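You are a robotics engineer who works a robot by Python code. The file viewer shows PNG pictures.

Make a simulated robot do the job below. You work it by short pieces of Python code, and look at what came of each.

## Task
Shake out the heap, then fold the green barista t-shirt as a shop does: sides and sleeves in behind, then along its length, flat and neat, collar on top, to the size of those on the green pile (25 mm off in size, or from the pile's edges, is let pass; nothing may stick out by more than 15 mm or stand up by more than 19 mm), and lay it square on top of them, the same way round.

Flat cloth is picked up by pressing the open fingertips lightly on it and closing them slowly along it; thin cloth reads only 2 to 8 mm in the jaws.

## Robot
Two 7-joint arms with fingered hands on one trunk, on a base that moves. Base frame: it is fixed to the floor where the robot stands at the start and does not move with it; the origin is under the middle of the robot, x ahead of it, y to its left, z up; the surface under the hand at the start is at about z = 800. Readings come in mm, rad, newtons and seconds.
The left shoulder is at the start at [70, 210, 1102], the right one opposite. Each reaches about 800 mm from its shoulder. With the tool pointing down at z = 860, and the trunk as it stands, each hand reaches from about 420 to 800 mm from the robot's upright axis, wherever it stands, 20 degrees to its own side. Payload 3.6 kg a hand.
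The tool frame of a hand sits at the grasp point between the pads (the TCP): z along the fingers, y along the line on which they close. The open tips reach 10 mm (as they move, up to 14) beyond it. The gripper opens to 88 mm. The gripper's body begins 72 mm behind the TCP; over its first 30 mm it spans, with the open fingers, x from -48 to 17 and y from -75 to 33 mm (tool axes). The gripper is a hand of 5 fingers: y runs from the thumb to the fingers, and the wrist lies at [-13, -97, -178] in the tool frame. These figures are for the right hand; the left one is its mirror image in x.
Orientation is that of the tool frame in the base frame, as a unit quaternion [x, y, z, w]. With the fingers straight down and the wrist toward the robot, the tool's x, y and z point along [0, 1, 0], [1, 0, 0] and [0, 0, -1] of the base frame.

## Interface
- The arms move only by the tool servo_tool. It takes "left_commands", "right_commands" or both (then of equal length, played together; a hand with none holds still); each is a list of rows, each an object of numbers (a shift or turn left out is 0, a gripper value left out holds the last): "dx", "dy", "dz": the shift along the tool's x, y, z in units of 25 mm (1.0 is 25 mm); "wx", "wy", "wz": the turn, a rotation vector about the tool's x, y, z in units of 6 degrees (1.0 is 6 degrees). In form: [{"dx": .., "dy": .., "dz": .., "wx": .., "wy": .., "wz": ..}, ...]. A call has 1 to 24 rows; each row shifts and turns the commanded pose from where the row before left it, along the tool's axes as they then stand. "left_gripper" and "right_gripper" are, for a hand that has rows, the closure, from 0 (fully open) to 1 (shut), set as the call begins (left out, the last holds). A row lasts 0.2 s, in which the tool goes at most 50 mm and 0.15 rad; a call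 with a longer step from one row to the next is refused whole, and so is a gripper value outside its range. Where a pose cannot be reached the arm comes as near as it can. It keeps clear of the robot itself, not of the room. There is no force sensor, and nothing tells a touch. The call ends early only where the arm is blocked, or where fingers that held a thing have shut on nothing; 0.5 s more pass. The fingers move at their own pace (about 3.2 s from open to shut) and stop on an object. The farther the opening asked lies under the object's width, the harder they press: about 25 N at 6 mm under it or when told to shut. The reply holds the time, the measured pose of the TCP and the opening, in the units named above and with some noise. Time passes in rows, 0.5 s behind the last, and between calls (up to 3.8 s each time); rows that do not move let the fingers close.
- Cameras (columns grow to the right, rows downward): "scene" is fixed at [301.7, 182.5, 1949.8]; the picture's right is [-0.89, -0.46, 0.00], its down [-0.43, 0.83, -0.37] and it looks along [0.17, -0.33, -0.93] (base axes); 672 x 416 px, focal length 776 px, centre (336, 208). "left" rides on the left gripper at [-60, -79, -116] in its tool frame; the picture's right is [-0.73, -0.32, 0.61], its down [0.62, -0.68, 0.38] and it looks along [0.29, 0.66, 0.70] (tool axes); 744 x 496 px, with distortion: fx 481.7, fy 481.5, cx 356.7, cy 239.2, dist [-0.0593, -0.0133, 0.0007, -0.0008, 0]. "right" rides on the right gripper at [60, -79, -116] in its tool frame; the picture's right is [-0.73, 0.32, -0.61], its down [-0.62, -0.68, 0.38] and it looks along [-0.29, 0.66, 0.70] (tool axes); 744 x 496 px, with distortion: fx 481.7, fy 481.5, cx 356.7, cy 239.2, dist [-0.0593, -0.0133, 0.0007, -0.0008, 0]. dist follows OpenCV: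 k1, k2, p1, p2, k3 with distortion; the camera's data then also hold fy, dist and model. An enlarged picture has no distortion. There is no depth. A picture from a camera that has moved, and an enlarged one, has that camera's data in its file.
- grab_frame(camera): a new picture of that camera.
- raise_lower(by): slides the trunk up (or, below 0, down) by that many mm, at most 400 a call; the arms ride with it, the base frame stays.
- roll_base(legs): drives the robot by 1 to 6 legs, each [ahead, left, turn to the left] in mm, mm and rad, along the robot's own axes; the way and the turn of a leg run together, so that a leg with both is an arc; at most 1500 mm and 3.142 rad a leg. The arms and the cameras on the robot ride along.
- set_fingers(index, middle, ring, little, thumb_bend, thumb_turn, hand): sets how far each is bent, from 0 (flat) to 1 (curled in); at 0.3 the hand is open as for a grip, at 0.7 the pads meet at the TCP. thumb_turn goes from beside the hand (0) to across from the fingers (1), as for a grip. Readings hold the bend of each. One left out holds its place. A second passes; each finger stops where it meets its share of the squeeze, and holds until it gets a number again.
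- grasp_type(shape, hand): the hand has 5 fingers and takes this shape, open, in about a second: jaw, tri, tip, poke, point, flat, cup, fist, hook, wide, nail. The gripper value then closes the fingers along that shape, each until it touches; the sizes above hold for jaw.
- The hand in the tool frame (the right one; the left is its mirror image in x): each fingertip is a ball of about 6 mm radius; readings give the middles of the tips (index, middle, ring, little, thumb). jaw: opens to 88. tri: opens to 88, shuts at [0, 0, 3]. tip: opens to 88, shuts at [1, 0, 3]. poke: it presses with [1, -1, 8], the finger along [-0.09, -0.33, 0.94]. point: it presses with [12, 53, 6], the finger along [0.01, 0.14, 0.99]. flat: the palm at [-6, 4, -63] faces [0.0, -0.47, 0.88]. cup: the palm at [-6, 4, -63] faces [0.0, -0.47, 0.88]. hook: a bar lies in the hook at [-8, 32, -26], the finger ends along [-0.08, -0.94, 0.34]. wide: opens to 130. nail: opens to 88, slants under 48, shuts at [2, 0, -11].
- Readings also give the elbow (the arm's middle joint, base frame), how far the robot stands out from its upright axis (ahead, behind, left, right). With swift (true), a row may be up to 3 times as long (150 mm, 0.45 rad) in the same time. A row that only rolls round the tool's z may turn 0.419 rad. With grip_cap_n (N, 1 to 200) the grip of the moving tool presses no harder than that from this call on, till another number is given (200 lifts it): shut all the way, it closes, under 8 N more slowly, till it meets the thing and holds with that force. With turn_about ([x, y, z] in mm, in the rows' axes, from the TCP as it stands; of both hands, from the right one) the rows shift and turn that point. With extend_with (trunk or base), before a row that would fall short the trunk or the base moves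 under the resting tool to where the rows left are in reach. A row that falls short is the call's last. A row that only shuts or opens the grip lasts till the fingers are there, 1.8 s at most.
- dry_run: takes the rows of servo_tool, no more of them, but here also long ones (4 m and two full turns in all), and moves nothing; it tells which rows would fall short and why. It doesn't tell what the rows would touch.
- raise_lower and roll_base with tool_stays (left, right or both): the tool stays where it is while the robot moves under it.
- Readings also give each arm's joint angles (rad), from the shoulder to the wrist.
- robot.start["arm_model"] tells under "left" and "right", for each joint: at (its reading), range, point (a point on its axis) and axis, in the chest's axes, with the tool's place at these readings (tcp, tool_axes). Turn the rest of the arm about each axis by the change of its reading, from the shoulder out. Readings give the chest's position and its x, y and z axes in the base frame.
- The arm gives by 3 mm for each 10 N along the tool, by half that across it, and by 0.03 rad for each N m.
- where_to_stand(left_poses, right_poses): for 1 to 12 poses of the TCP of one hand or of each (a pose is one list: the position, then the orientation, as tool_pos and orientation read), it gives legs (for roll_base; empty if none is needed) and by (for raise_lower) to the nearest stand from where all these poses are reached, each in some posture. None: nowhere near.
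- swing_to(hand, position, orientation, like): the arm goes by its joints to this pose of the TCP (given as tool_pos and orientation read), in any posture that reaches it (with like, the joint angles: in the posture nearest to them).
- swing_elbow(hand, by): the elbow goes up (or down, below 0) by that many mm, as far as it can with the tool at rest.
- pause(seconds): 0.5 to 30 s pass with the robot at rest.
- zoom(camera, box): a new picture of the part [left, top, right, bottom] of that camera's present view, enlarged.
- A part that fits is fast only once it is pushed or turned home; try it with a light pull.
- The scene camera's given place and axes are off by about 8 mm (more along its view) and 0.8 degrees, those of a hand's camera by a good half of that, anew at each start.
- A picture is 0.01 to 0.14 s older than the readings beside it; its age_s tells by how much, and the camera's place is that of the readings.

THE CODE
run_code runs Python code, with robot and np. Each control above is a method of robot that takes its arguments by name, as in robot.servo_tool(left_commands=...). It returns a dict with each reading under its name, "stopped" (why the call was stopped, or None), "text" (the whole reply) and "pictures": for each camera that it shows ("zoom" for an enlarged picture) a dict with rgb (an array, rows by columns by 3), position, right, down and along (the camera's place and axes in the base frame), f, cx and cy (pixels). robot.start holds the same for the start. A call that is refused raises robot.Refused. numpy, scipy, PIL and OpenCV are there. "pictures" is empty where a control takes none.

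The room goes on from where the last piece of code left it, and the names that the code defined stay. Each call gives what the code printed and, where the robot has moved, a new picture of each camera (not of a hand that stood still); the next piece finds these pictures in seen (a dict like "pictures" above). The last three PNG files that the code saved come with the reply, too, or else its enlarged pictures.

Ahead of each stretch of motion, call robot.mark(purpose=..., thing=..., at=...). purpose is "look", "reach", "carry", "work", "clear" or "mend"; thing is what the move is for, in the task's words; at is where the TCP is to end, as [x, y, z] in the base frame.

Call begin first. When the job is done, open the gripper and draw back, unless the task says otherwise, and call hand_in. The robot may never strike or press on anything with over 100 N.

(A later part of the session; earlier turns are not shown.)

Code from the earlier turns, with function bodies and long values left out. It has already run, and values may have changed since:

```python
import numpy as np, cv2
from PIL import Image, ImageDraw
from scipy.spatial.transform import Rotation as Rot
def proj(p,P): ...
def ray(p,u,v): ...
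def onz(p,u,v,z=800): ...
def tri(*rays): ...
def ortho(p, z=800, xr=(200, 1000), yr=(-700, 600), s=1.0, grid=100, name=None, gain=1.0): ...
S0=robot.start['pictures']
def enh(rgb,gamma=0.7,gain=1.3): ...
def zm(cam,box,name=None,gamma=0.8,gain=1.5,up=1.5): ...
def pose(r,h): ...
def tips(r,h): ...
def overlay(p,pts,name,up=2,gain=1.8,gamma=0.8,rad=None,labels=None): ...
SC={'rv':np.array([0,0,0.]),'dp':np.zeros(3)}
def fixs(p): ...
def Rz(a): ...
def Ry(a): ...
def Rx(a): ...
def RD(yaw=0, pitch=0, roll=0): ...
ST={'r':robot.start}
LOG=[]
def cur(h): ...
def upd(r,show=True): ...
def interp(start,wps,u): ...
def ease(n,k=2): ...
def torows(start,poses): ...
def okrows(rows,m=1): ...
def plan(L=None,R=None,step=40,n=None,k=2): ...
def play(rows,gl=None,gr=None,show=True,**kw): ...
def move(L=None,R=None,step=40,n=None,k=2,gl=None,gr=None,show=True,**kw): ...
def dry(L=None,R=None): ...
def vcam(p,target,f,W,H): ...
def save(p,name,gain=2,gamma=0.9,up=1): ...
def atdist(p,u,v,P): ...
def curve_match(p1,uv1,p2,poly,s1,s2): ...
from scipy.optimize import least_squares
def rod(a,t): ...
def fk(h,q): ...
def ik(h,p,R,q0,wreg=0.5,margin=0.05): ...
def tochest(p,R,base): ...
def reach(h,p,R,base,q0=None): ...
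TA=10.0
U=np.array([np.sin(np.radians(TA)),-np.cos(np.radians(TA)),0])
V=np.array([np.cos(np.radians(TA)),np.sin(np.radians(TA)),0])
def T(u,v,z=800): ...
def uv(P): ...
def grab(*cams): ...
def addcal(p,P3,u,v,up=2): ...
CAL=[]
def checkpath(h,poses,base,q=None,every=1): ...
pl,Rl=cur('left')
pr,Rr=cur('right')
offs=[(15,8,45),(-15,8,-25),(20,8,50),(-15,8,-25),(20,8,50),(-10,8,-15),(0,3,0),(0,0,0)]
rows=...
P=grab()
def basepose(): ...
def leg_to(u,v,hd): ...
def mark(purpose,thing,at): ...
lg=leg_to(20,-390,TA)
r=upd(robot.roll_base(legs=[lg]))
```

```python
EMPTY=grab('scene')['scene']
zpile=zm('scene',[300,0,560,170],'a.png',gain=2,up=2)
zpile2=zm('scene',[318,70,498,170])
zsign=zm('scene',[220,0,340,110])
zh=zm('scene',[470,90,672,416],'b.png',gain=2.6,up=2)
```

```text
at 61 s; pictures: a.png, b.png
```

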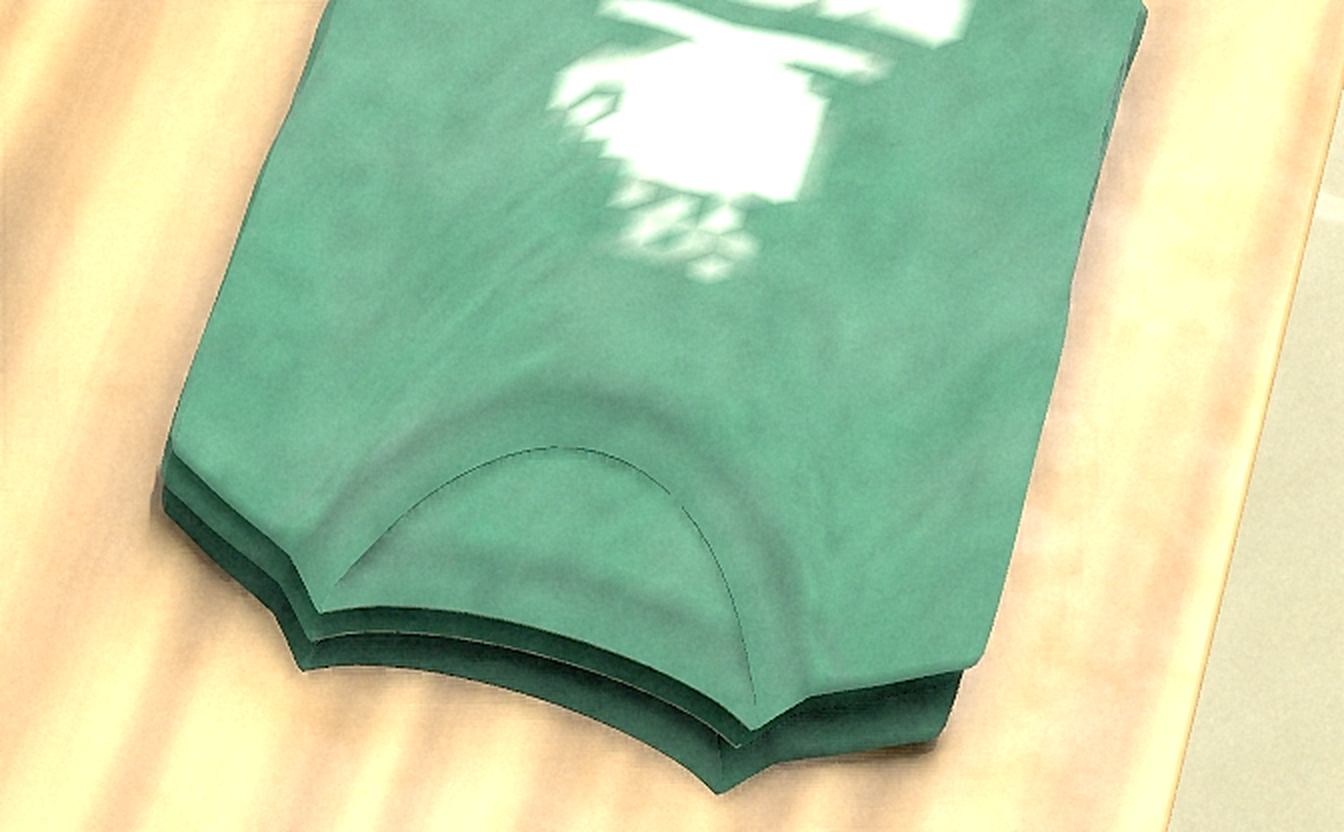

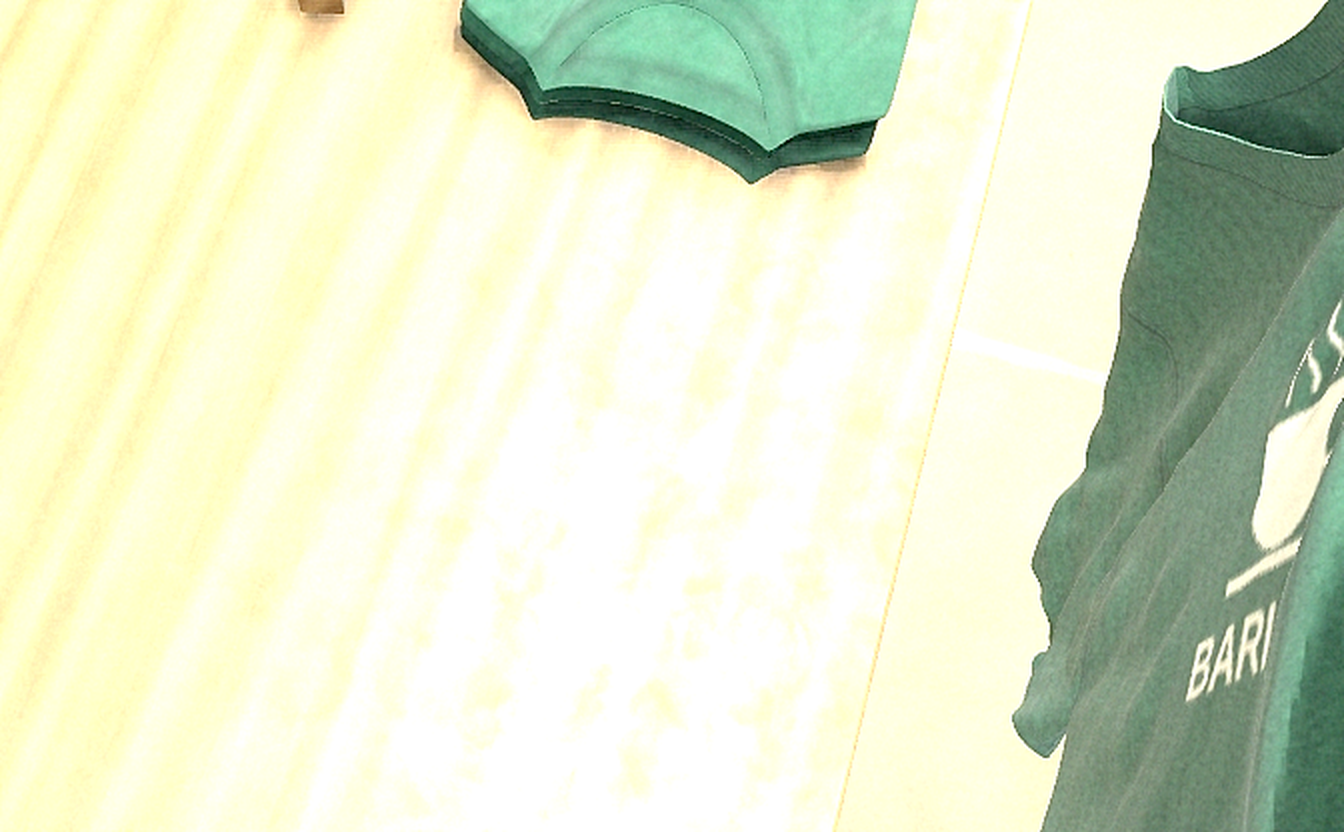

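```python
r=upd(robot.raise_lower(by=-320),show=False)
def RT(yaw=0,pitch=0,roll=0): return RD(TA+yaw,pitch,roll)
WL=[(T(-274,130,1050),RT(-5,25)),(T(-274,215,975),RT(-5,20))]
WR=[(T(312,130,1050),RT(5,28)),(T(312,215,975),RT(5,20))]
checkpath('left',WL,basepose()); checkpath('right',WR,basepose())
mark('work','green t-shirt: draw it over the table edge, face down',WL[-1][0])
r=move(L=WL,R=WR,step=32)
```

```text
left [  80.  292. 1050.] [ 1.76  1.37 -1.43  2.18  1.02 -1.03  0.87] 0.0 0.0 [-323.  439. 1093.]
left [164. 307. 975.] [ 1.62  1.15 -1.52  1.85  0.95 -0.88  0.83] 0.0 0.0 [-255.  424. 1082.]
right [ 182. -285. 1050.] [ 2.38  1.4  -2.13  2.21  0.96 -0.89  0.99] 0.0 0.0 [-164. -563. 1119.]
right [ 266. -270.  975.] [ 2.14  1.11 -2.17  1.85  0.98 -0.68  1.01] 0.0 0.0 [ -93. -516. 1144.]
t 68.7 stopped None
  left [164.3, 307.2, 974.1] [0.667, 0.725, 0.128, 0.116] open 0.0 elbow [-257.0, 425.0, 1082.0] q [1.618, 1.175, -1.511, 1.866, 0.949, -0.881, 0.822]
  right [265.6, -269.8, 974.6] [0.6, 0.781, 0.139, 0.107] open 0.0 elbow [-94.0, -520.0, 1138.0] q [2.103, 1.127, -2.117, 1.873, 0.967, -0.709, 1.009]
  base [-383.6, -86.9, 0.18] chest [-381.8, -87.0, 1072.8]
at 69 s; pictures: scene, right, left
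```

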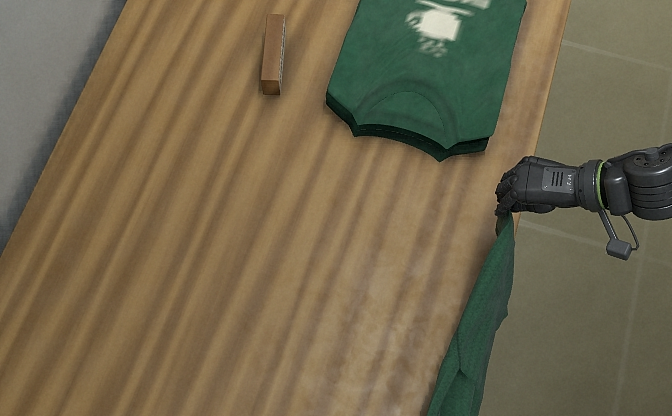

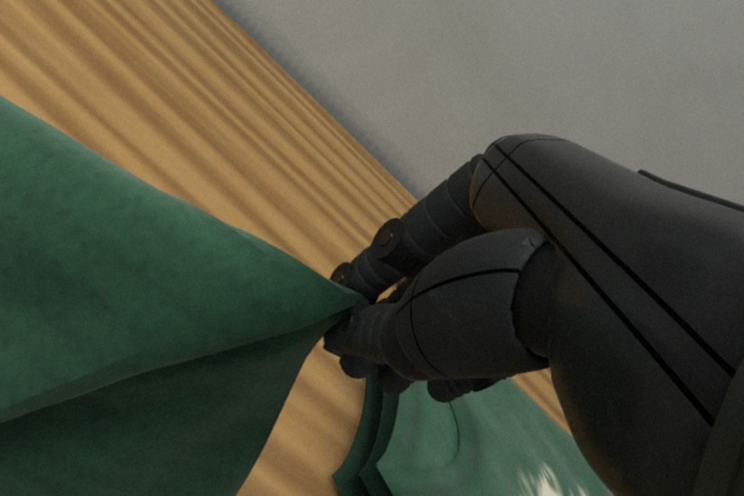

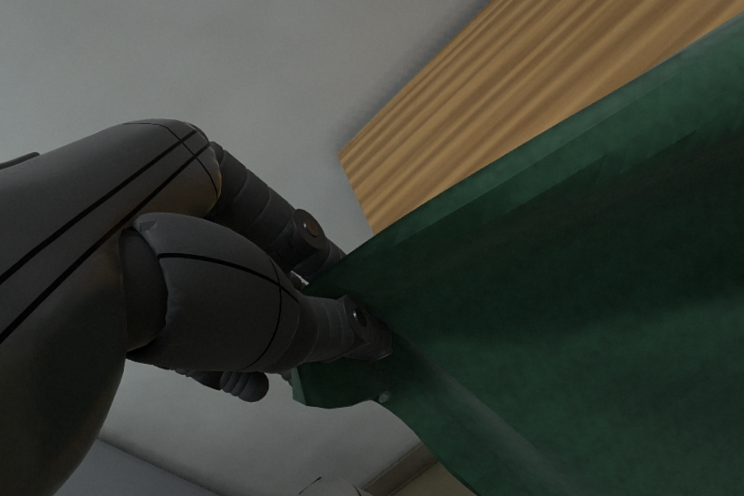

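```python
V_A=dict(seen); rA=ST['r']
print('far-left corner',uv(onz(seen['left'],339,152)),'left edge',uv(onz(seen['left'],373,232)),'far edge',uv(onz(seen['left'],492,0)))
print('start view left edge',uv(onz(S0['left'],222,440)),uv(onz(S0['left'],238,494)))
print('near edge',uv(onz(fixs(EMPTY),570,0)),uv(onz(fixs(EMPTY),474,414)),'far',uv(onz(fixs(EMPTY),130,0)),uv(onz(fixs(EMPTY),0,257)))
zA=zm('scene',[480,130,672,280]); overlay(fixs(zA),list(tips(rA,'right'))+[seen['right']['position']],'a.png',rad=6,gain=2)
zrA=zm('right',[300,340,620,496],'b.png',gain=2.5)
```

```text
far-left corner [-324.8698369   927.84466296  800.        ] left edge [-326.65920014  603.25307259  800.        ] far edge [ 37.9222547 930.8272908 800.       ]
start view left edge [-330.52960285  735.57808559  800.        ] [-331.61117694  663.2888424   800.        ]
near edge [814.93674267 170.79856837 800.        ] [ 62.67787505 168.59920255 800.        ] far [580.20518156 918.57372753 800.        ] [ 76.9398233  925.35138324 800.        ]
at 71 s; pictures: a.png, b.png
```

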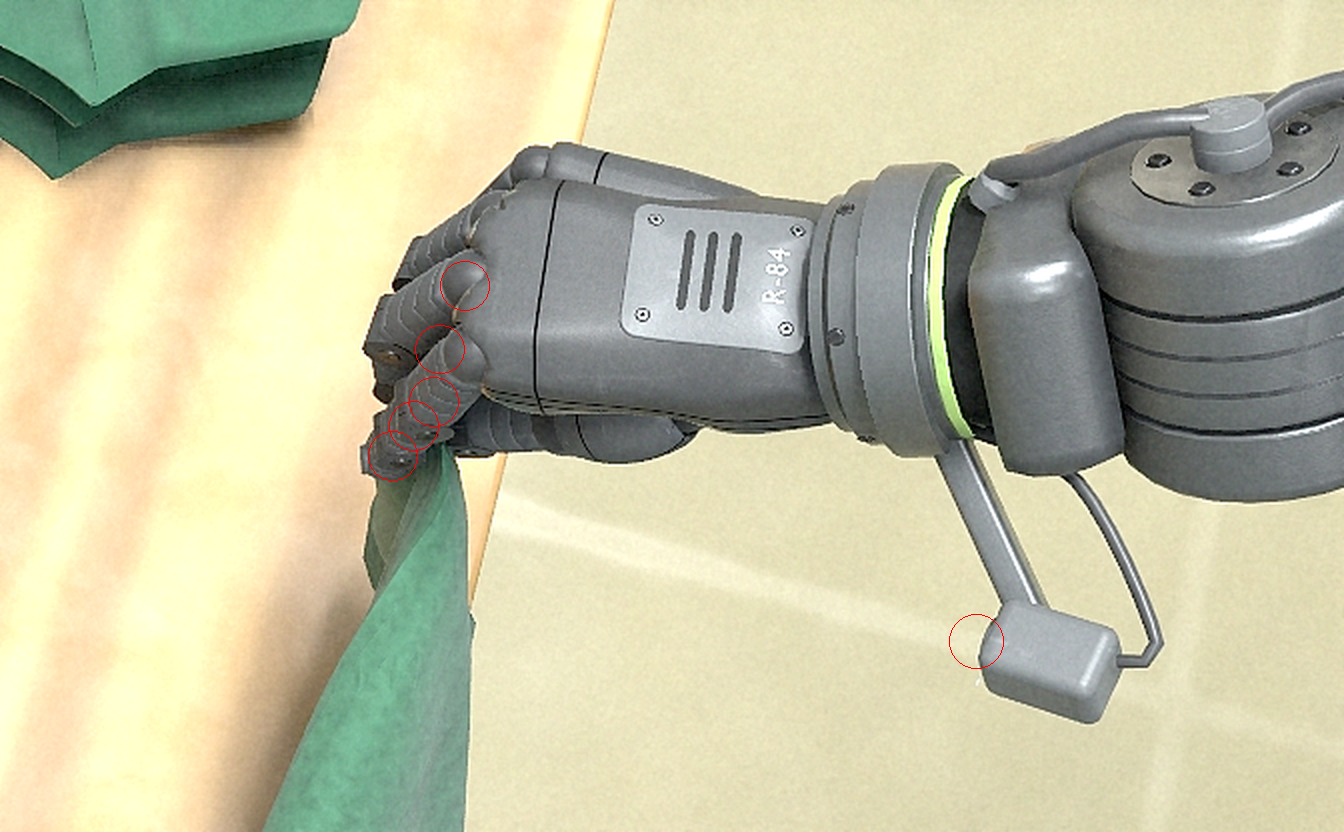

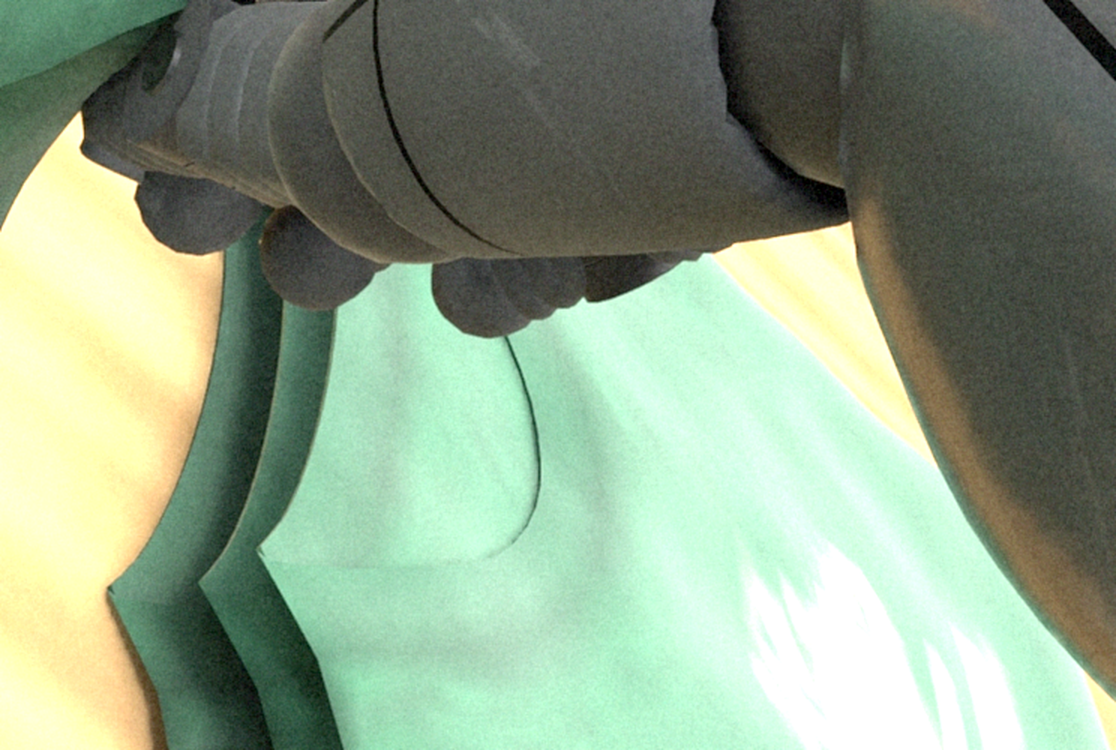

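```python
mark('work','green t-shirt: draw it over the table edge, face down',T(-274,595,975))
r=upd(robot.roll_base(legs=[leg_to(20,-10,TA)]))
print(uv(r['left_tool_pos']),uv(r['right_tool_pos']),r['left_fingertips'],r['right_fingertips'])
```

```text
t 73.7 stopped None
  left [537.2, 369.2, 973.6] [0.667, 0.725, 0.128, 0.116] open 0.0 elbow [116.0, 487.0, 1081.0] q [1.618, 1.175, -1.511, 1.866, 0.949, -0.881, 0.822]
  right [637.6, -208.0, 974.1] [0.601, 0.78, 0.138, 0.106] open 0.0 elbow [277.0, -457.9, 1138.0] q [2.103, 1.127, -2.117, 1.873, 0.967, -0.709, 1.007]
  base [-7.7, -26.7, 0.175] chest [-9.5, -24.1, 1072.8]
[-270.30722137  593.14963211  973.6       ] [315.55809071 591.79460237 974.1       ] [[-6.2, 7.3, 5.1], [9.3, -1.9, 3.0], [23.4, -1.7, 0.6], [35.4, 0.1, -9.3], [-0.7, -3.1, 3.1]] [[7.3, 4.4, 4.1], [-9.4, -3.6, 2.3], [-22.6, -2.1, 0.6], [-36.0, -0.7, -9.8], [-1.1, 1.1, 1.9]]
at 74 s; pictures: scene, right, left
```

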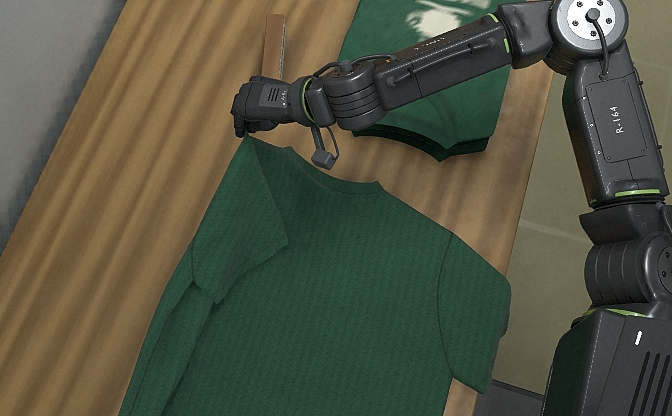

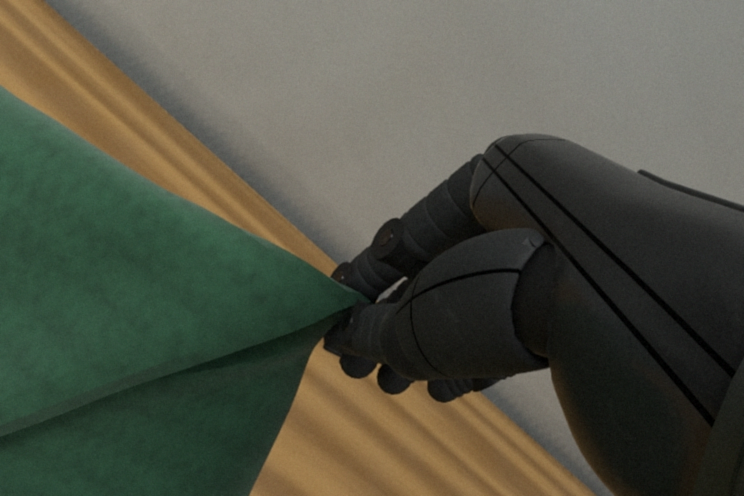

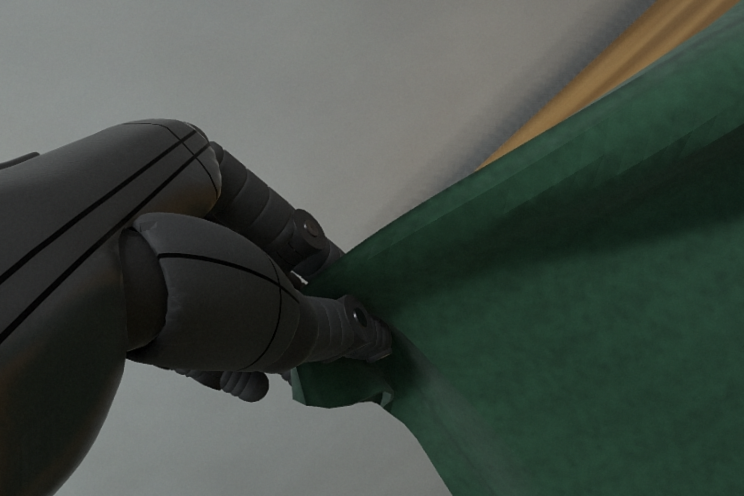

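```python
def orthoT(p,z=802,ur=(-380,480),vr=(100,950),s=1.0,grid=50,name=None,gain=1.8,gamma=0.9,pts=None,lines=None,raw=False):
    W=int((ur[1]-ur[0])*s);H=int((vr[1]-vr[0])*s)
    uu=ur[0]+(np.arange(W)+.5)/s; vv=vr[1]-(np.arange(H)+.5)/s
    Pw=uu[None,:,None]*U+vv[:,None,None]*V+np.array([0,0,z])
    ps=p if isinstance(p,list) else [p]
    im=np.zeros((H,W,3),np.uint8)
    for q in ps:
        m=proj(q,Pw).astype(np.float32)
        a=cv2.remap(np.ascontiguousarray(q['rgb']),m[...,0]-.5,m[...,1]-.5,cv2.INTER_CUBIC,borderMode=cv2.BORDER_REPLICATE)
        ok=(m[...,0]>0)&(m[...,1]>0)&(m[...,0]<q['rgb'].shape[1])&(m[...,1]<q['rgb'].shape[0])
        im[ok]=a[ok]
    if raw: return im
    I=Image.fromarray(enh(im,gamma,gain)); D=ImageDraw.Draw(I,'RGBA')
    if grid:
        for v_ in range(int(np.ceil(vr[0]/grid))*grid,vr[1]+1,grid):
            D.line([(0,(vr[1]-v_)*s),(W,(vr[1]-v_)*s)],fill=(255,255,255,50)); D.text((2,(vr[1]-v_)*s),str(v_),fill=(255,0,255))
        for u_ in range(int(np.ceil(ur[0]/grid))*grid,ur[1]+1,grid):
            D.line([((u_-ur[0])*s,0),((u_-ur[0])*s,H)],fill=(255,255,255,50)); D.text(((u_-ur[0])*s+2,2),str(u_),fill=(255,0,255))
    for a in (pts or []):
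        x,y=(a[0]-ur[0])*s,(vr[1]-a[1])*s; D.ellipse([x-4,y-4,x+4,y+4],outline=(255,0,0))
    for l in (lines or []):
        D.line([((a[0]-ur[0])*s,(vr[1]-a[1])*s) for a in l],fill=(255,0,0,200))
    if name: I.save(name)
    return I
addcal(zA,tips(rA,'right')[0],388,453)
def fitscene():
    p=S0['scene']
    def f(x):
        Rm=Rot.from_rotvec(x[:3]).as_matrix(); res=[]
        for P3,a,b in CAL:
            d=P3-(p['position']+x[3:]); z=d@(Rm@p['along'])
            res+=[(d@(Rm@p['right'])/z-a)*z,(d@(Rm@p['down'])/z-b)*z]
        return np.r_[np.array(res)/0.8,x[:3]/0.008,x[3:]/6]
    s=least_squares(f,np.zeros(6),x_scale=[.01]*3+[10]*3); SC['rv']=s.x[:3]; SC['dp']=s.x[3:]
    print(s.x.round(4),(s.fun[:-6]*.8).round(1))
fitscene()
def tiles(cam='scene',nx=3,ny=3,box=None):
    W,H=(672,416) if cam=='scene' else (744,496)
    x0,y0,x1,y1=box or (0,0,W,H); out=[]
    for i in range(nx):
        for j in range(ny):
            b=[max(0,x0+(x1-x0)*i/nx-3),max(0,y0+(y1-y0)*j/ny-3),min(W,x0+(x1-x0)*(i+1)/nx+3),min(H,y0+(y1-y0)*(j+1)/ny+3)]
            q=zm(cam,b); out.append(fixs(q) if cam=='scene' else q)
    return out
ts=tiles(nx=2,ny=2)
orthoT(ts,ur=(-200,600),vr=(100,950),s=1.3,name='a.png')
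```

```text
[-7.3000e-03  5.9000e-03  5.9000e-03 -7.0688e+00  4.5244e+00  2.4703e+00] [ 0.6 -0.2 -0.3 -1.3  1.   0.5 -0.8  0.4 -0.5  0.7]
at 75 s; pictures: a.png
```

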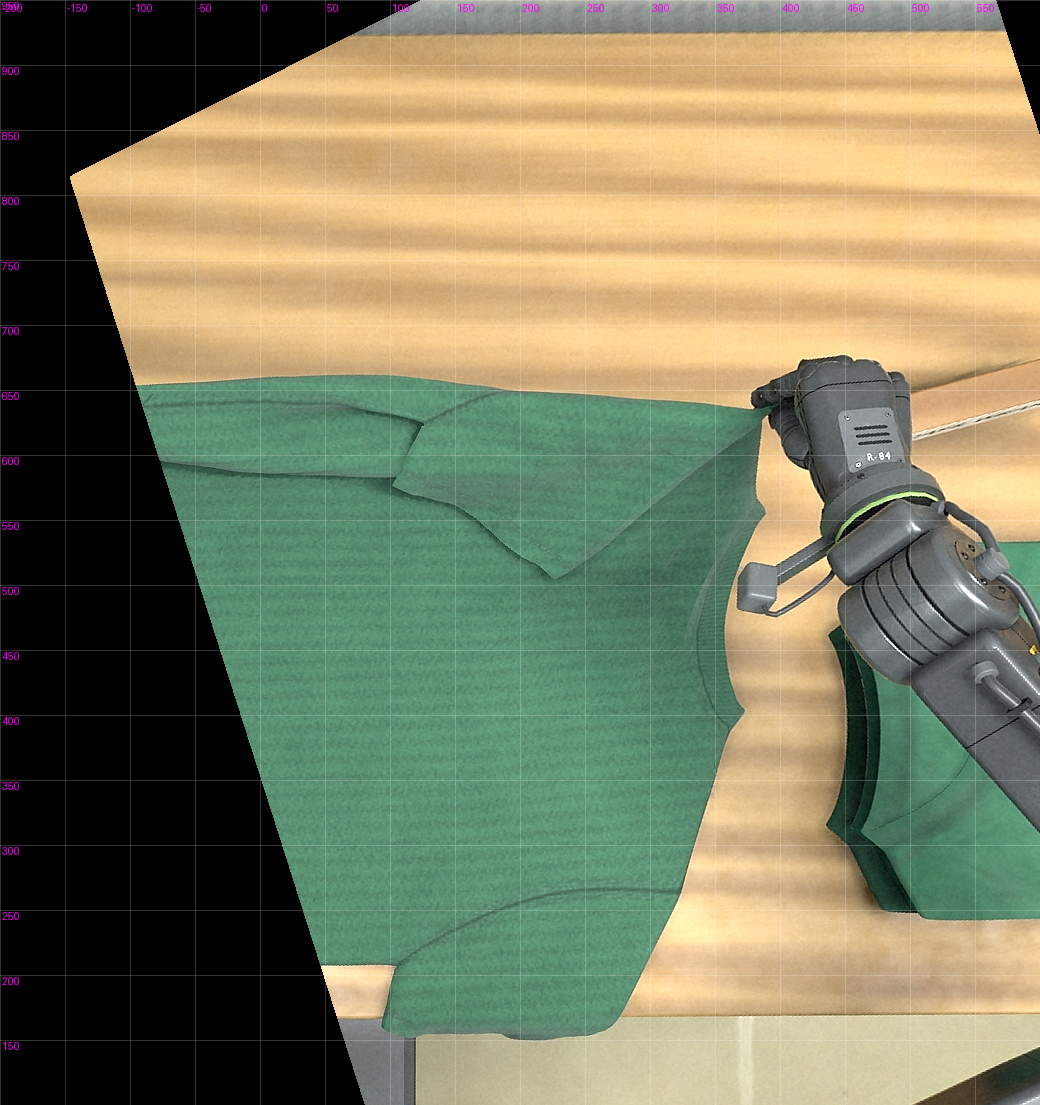

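```python
for pitch in (10,20,30,40):
    for v_ in (770,790,810):
        q,e1,e2,el=reach('left',T(-270,v_,825),RT(0,pitch),basepose(),np.array(ST['r']['left_joint angles'])); print('L',pitch,v_,q.round(2),round(e1,1),round(e2,1),el.round())
for pitch in (0,10,20):
    q,e1,e2,el=reach('right',T(314,738,825),RT(0,pitch),basepose(),np.array(ST['r']['right_joint angles'])); print('R',pitch,q.round(2),round(e1,1),round(e2,1),el.round())
print(uv(np.array(basepose()[:3])))
```

```text
L 10 770 [ 1.4   0.25 -1.36  0.2   1.45 -0.62 -0.1 ] 1.9 0.2 [ 309.  294. 1027.]
L 10 790 [ 1.41  0.25 -1.48  0.19  1.55 -0.58 -0.09] 18.0 1.6 [ 310.  292. 1027.]
L 10 810 [ 1.41  0.24 -1.51  0.19  1.56 -0.55 -0.07] 34.4 2.9 [ 311.  290. 1026.]
L 20 770 [ 1.35  0.5  -1.52  0.69  1.1  -0.43  0.46] 0.0 0.0 [ 273.  361. 1014.]
L 20 790 [ 1.35  0.25 -1.32  0.2   1.47 -0.41 -0.15] 0.9 0.1 [ 307.  294. 1014.]
L 20 810 [ 1.37  0.25 -1.51  0.19  1.63 -0.37 -0.13] 18.1 1.2 [ 308.  291. 1015.]
L 30 770 [ 1.25  0.58 -1.42  0.85  0.53 -0.33  0.94] 0.0 0.0 [253. 380. 992.]
L 30 790 [ 1.31  0.46 -1.54  0.61  0.81 -0.22  0.75] 0.0 0.0 [ 277.  350. 1001.]
L 30 810 [ 1.32  0.25 -1.46  0.2   1.78 -0.18 -0.32] 5.8 0.3 [ 304.  292. 1000.]
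L 40 770 [ 1.    0.55 -0.96  0.91  0.02 -0.27  1.04] 0.0 0.0 [234. 372. 938.]
L 40 790 [ 1.05  0.45 -0.92  0.7   0.13 -0.18  0.87] 0.0 0.0 [257. 348. 947.]
L 40 810 [ 1.24  0.29 -1.33  0.28  0.81  0.04  0.54] 0.0 0.0 [295. 303. 982.]
R 0 [ 1.47  0.36 -1.66  0.42  1.6  -0.79  0.08] 0.0 0.0 [ 400. -249. 1041.]
R 10 [ 1.54  0.54 -1.92  0.83  1.43 -0.52  0.51] 0.0 0.0 [ 391. -306. 1057.]
R 20 [ 1.58  0.62 -2.05  1.02  0.89 -0.35  1.11] 0.0 0.0 [ 383. -329. 1063.]
[ 24.95727604 -12.21942604  10.02676141]
at 75 s; pictures: none, as the robot has not moved
```

```python
WL=[(T(-270,700,915),RT(-3,24)),(T(-270,780,845),RT(0,28))]
WR=[(T(315,675,905),RT(3,16)),(T(314,738,824),RT(0,8))]
mark('work','green t-shirt: lay it flat on the table',WR[-1][0])
r=move(L=WL,R=WR,step=22)
print(uv(r['left_tool_pos']),uv(r['right_tool_pos']))
```

```text
t 78.3 stopped None
  left [721.6, 401.5, 845.6] [0.624, 0.743, 0.185, 0.155] open 0.0 elbow [262.0, 376.0, 1015.0] q [1.363, 0.557, -1.543, 0.801, 0.778, -0.346, 0.799]
  right [781.9, -181.0, 825.0] [0.64, 0.765, 0.056, 0.046] open 0.0 elbow [390.0, -299.0, 1065.0] q [1.593, 0.517, -2.021, 0.792, 1.585, -0.518, 0.433]
  base [-7.6, -26.6, 0.175] chest [-8.7, -24.1, 1070.8]
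[-270.09578783  780.35701791  845.6       ] [314.02571341 738.59086192 825.        ]
at 78 s; pictures: scene, right, left
```

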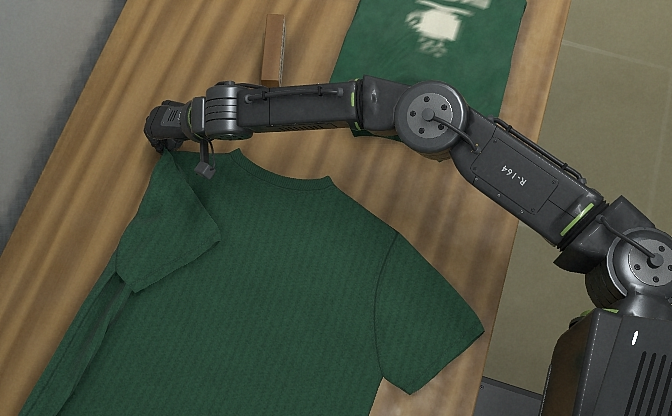

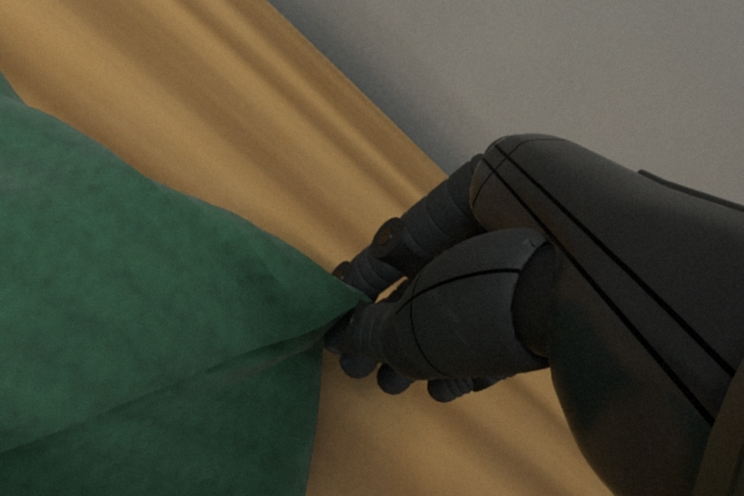

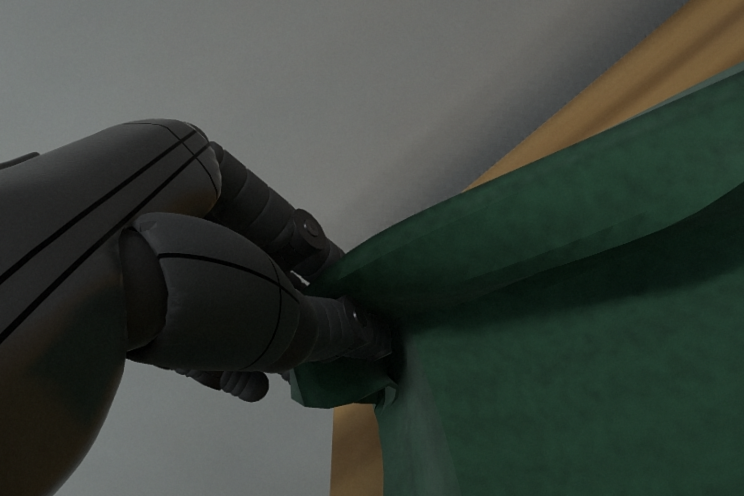

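```python
V_B=dict(seen)
ts=tiles(nx=2,ny=2)
orthoT(ts,ur=(-200,500),vr=(130,850),s=1.5,name='a.png',z=803)
zB=zm('scene',[60,120,260,330],'b.png',gain=2.4,up=2)
orthoT(seen['left'],ur=(-380,200),vr=(450,950),s=1.5,name='c.png',z=803,gain=2.8)
```

```text
at 78 s; pictures: a.png, b.png, c.png
```

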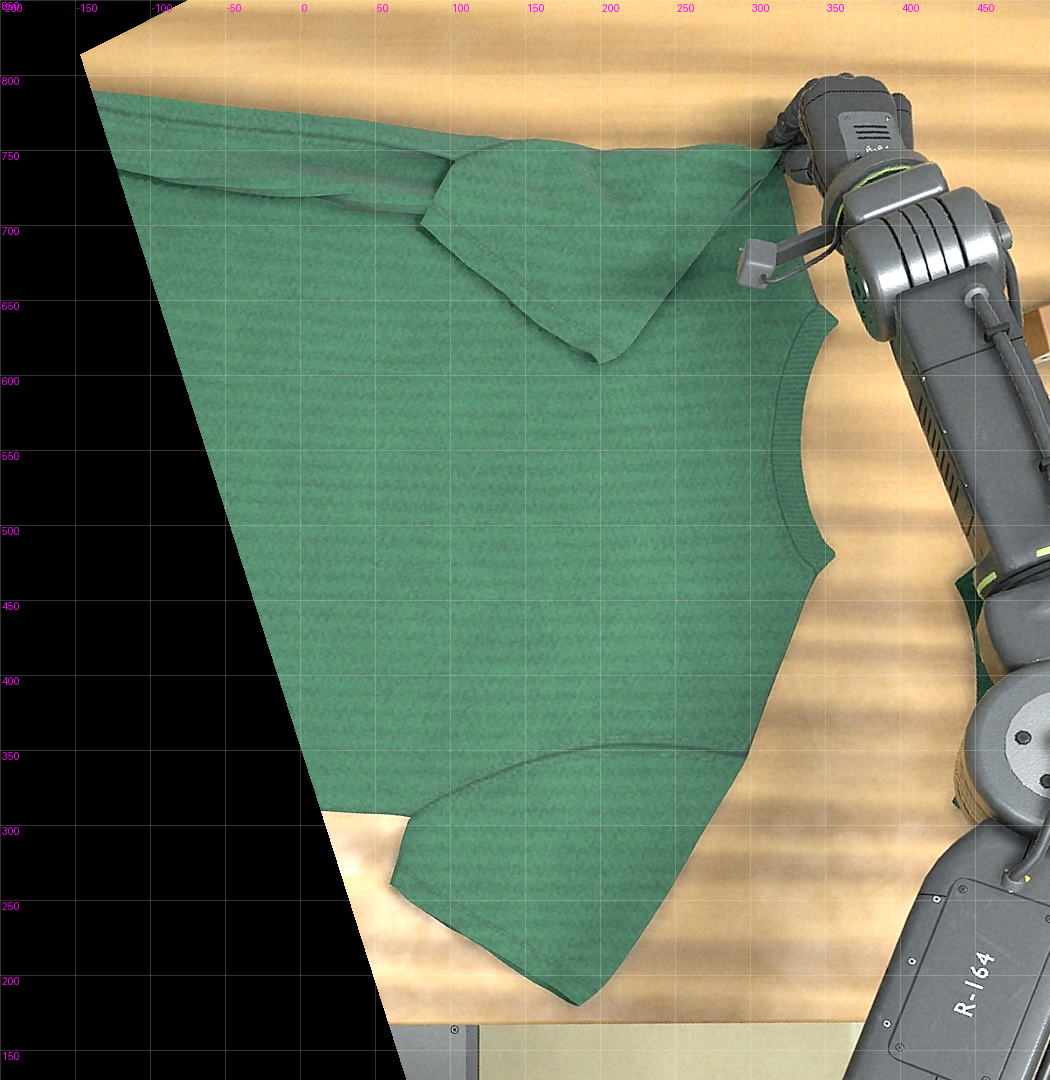

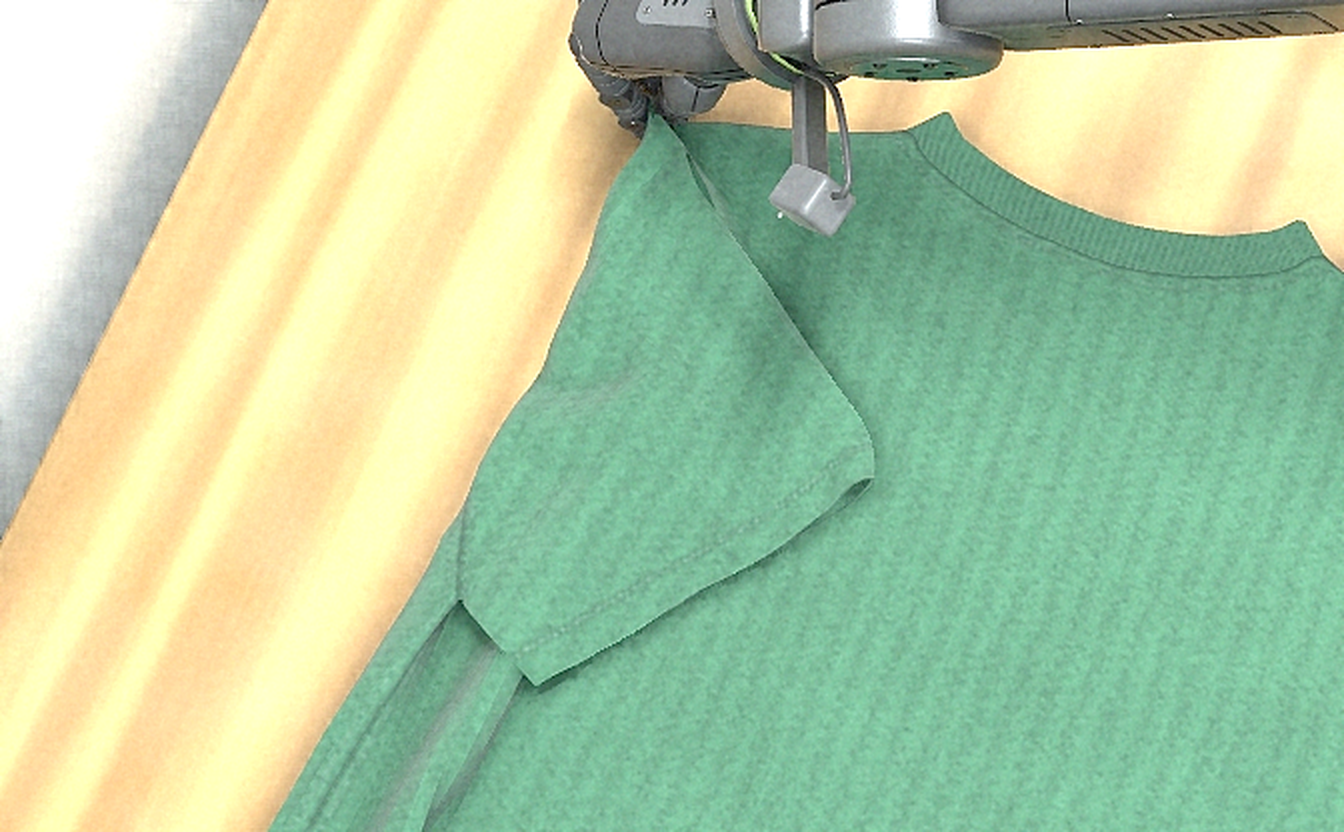

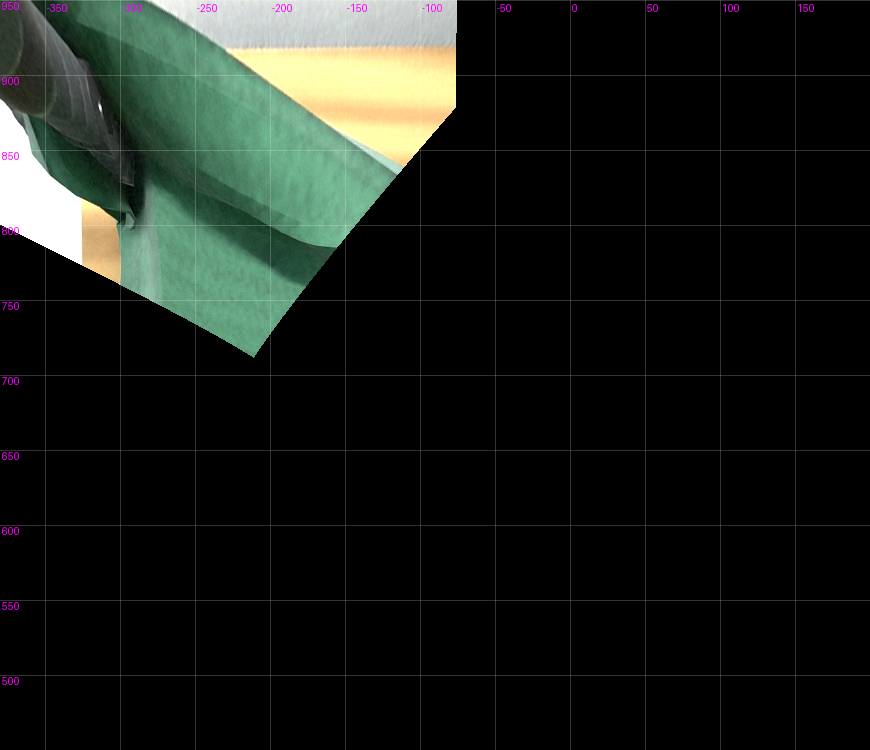

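```python
TIPLOG=[]
def logtips(r,h):
    TIPLOG.append((h,r[h+'_opening'],r[h+'_fingertips'])); print(h,'open',r[h+'_opening'],'tips',r[h+'_fingertips'],'uvz',uv(r[h+'_tool_pos']).round(1))
mark('clear','green t-shirt (let go of the shoulder)',T(322,738,850))
r=move(R=[(T(314,738,820),RT(0,4))],n=4,gr=0.6,show=False); logtips(r,'right')
mark('reach','green t-shirt (far sleeve)',T(203,622,850))
r=move(R=[(T(322,735,848),RT(0,2)),(T(270,680,865),RT(0,0)),(T(203,622,850),RT(0,0))],step=30,gr=0.5); logtips(r,'right')
```

```text
right open 34.5 tips [[4.9, 23.5, 2.9], [-9.2, 23.7, 4.0], [-22.9, 23.8, 0.4], [-36.1, 26.7, -10.2], [-0.2, -24.7, 3.2]] uvz [314.  737.6 819.8]
t 83.2 stopped None
  left [721.5, 401.6, 845.4] [0.624, 0.743, 0.185, 0.155] open 0.0 elbow [262.0, 376.0, 1014.0] q [1.353, 0.555, -1.524, 0.796, 0.775, -0.347, 0.787]
  right [648.1, -91.5, 849.6] [0.643, 0.765, 0.004, 0.0] open 42.2 elbow [373.0, -333.0, 1129.0] q [1.843, 0.628, -2.126, 1.539, 1.178, -0.813, 1.164]
  base [-7.6, -26.6, 0.175] chest [-8.9, -24.0, 1072.5]
right open 42.2 tips [[5.1, 27.7, 3.0], [-8.7, 28.1, 3.9], [-23.3, 28.0, 0.2], [-35.9, 29.8, -10.5], [-0.2, -28.0, 2.8]] uvz [202.7 622.4 849.6]
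at 83 s; pictures: scene, right
```

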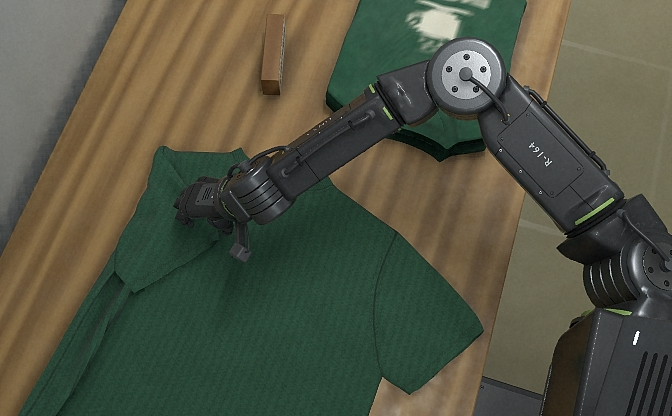

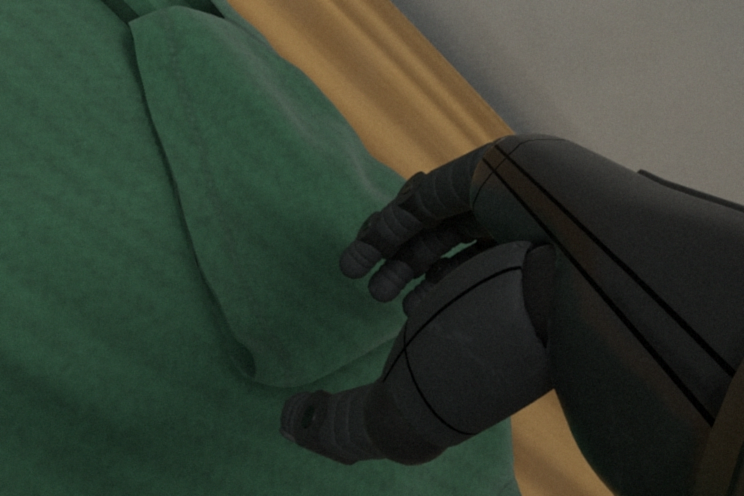

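```python
V_C=dict(seen); rC=ST['r']
zC=zm('right',[180,250,420,440],'a.png',gain=2.8,up=1.6)
zCs=zm('scene',[130,140,270,300],'b.png',gain=2.6,up=2)
print('tip',[ (uv(x[0]),x[1]) for x in [tri(ray(seen['right'],252,378),ray(fixs(zB),873/2,481/2))]])
print('under',[ (uv(x[0]),x[1]) for x in [tri(ray(seen['right'],129,22),ray(fixs(zB),537/2,685/2))]])
overlay(seen['right'],tips(rC,'right'),'c.png',rad=6,up=1.6,gain=2.5)
g=robot.grab_frame(camera='right'); print(g.keys())
```

```text
tip [(array([189.03477947, 600.71744782, 829.72406273]), [1.1568002448541206, 1.1568002448541668])]
under [(array([ 77.88828255, 695.70428578, 817.09936781]), [0.3105757512725144, 0.31057575127255205])]
dict_keys(['stopped', 'text', 'taken', 'pictures'])
at 83 s; pictures: a.png, b.png, c.png
```

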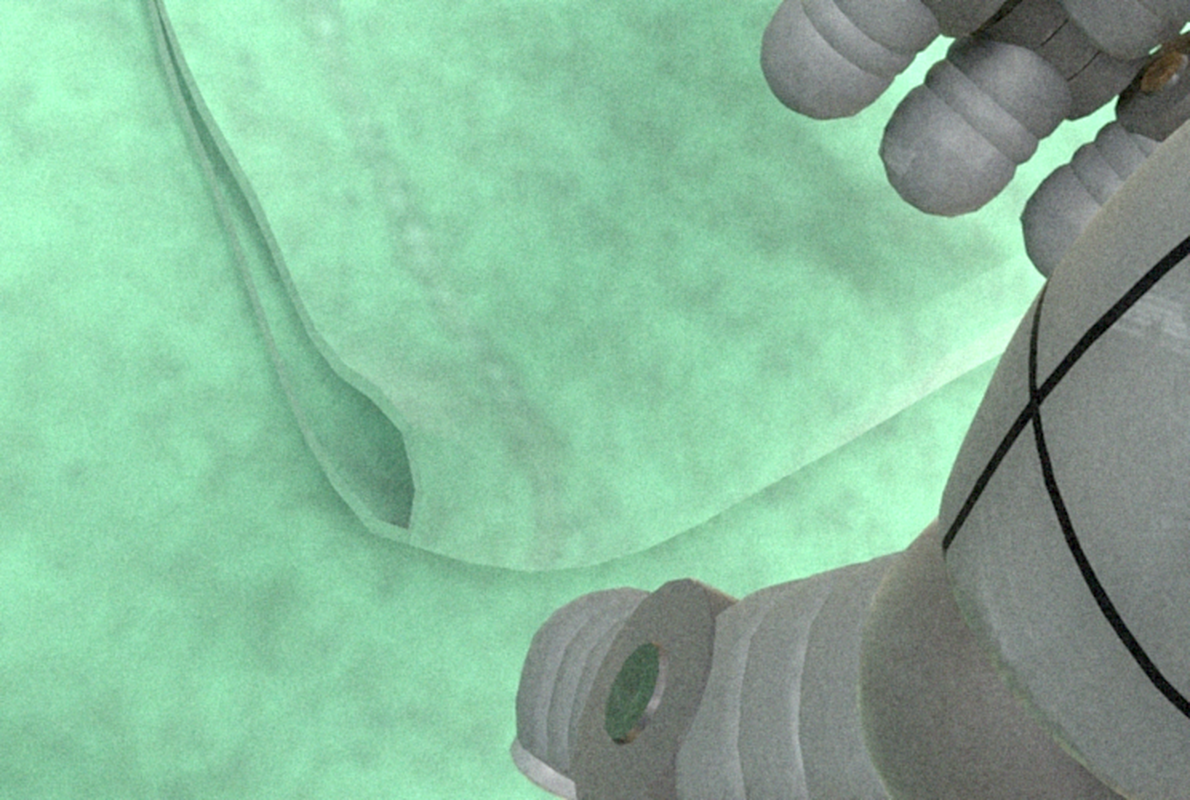

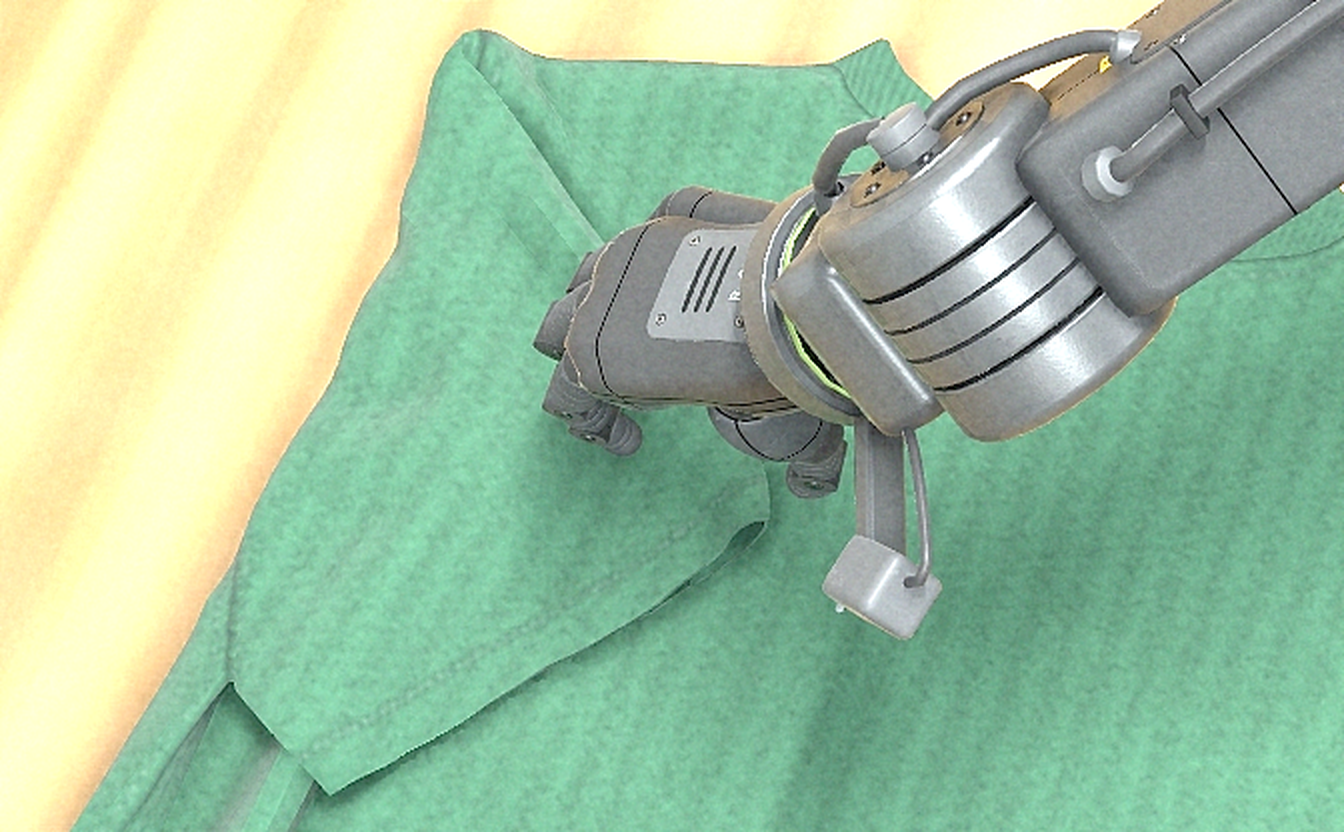

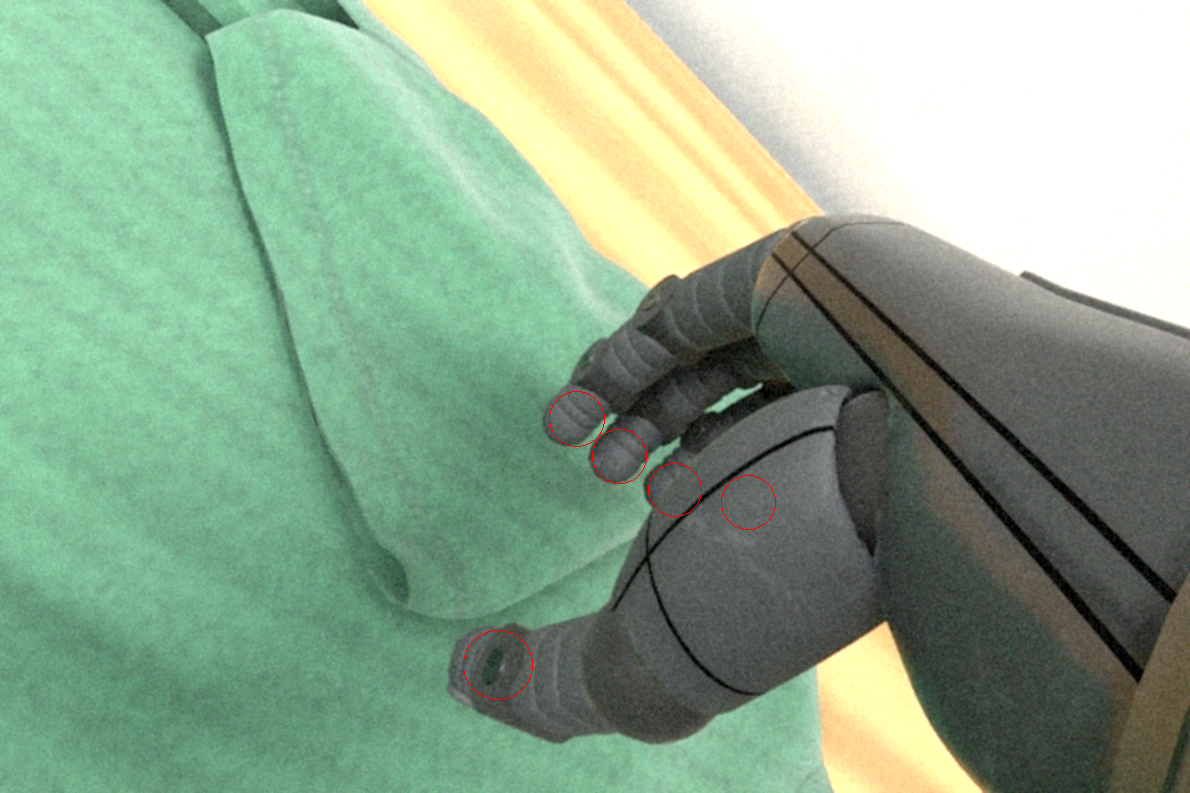

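```python
for i,x in enumerate(LOG): print(i,x['time_s'],list(x['pictures'].keys()))
def crop(p,box,name,up=5,gain=2.2,gamma=0.9):
    im=Image.fromarray(enh(p['rgb'],gamma,gain)).crop(box); im=im.resize((im.width*up,im.height*up),Image.BICUBIC); im.save(name)
crop(S0['right'],(210,200,450,420),'a.png',up=5)
crop(LOG[3]['pictures']['right'],(380,360,600,496),'b.png',up=5,gain=2.6)
save(zsign,'c.png',1.5,0.9,2)
```

```text
Traceback (most recent call last):
  File "code42", line 6, in <module>
    crop(LOG[3]['pictures']['right'],(380,360,600,496),'b.png',up=5,gain=2.6)
         ~~~^^^
IndexError: list index out of range
at 83 s; pictures: a.png
```

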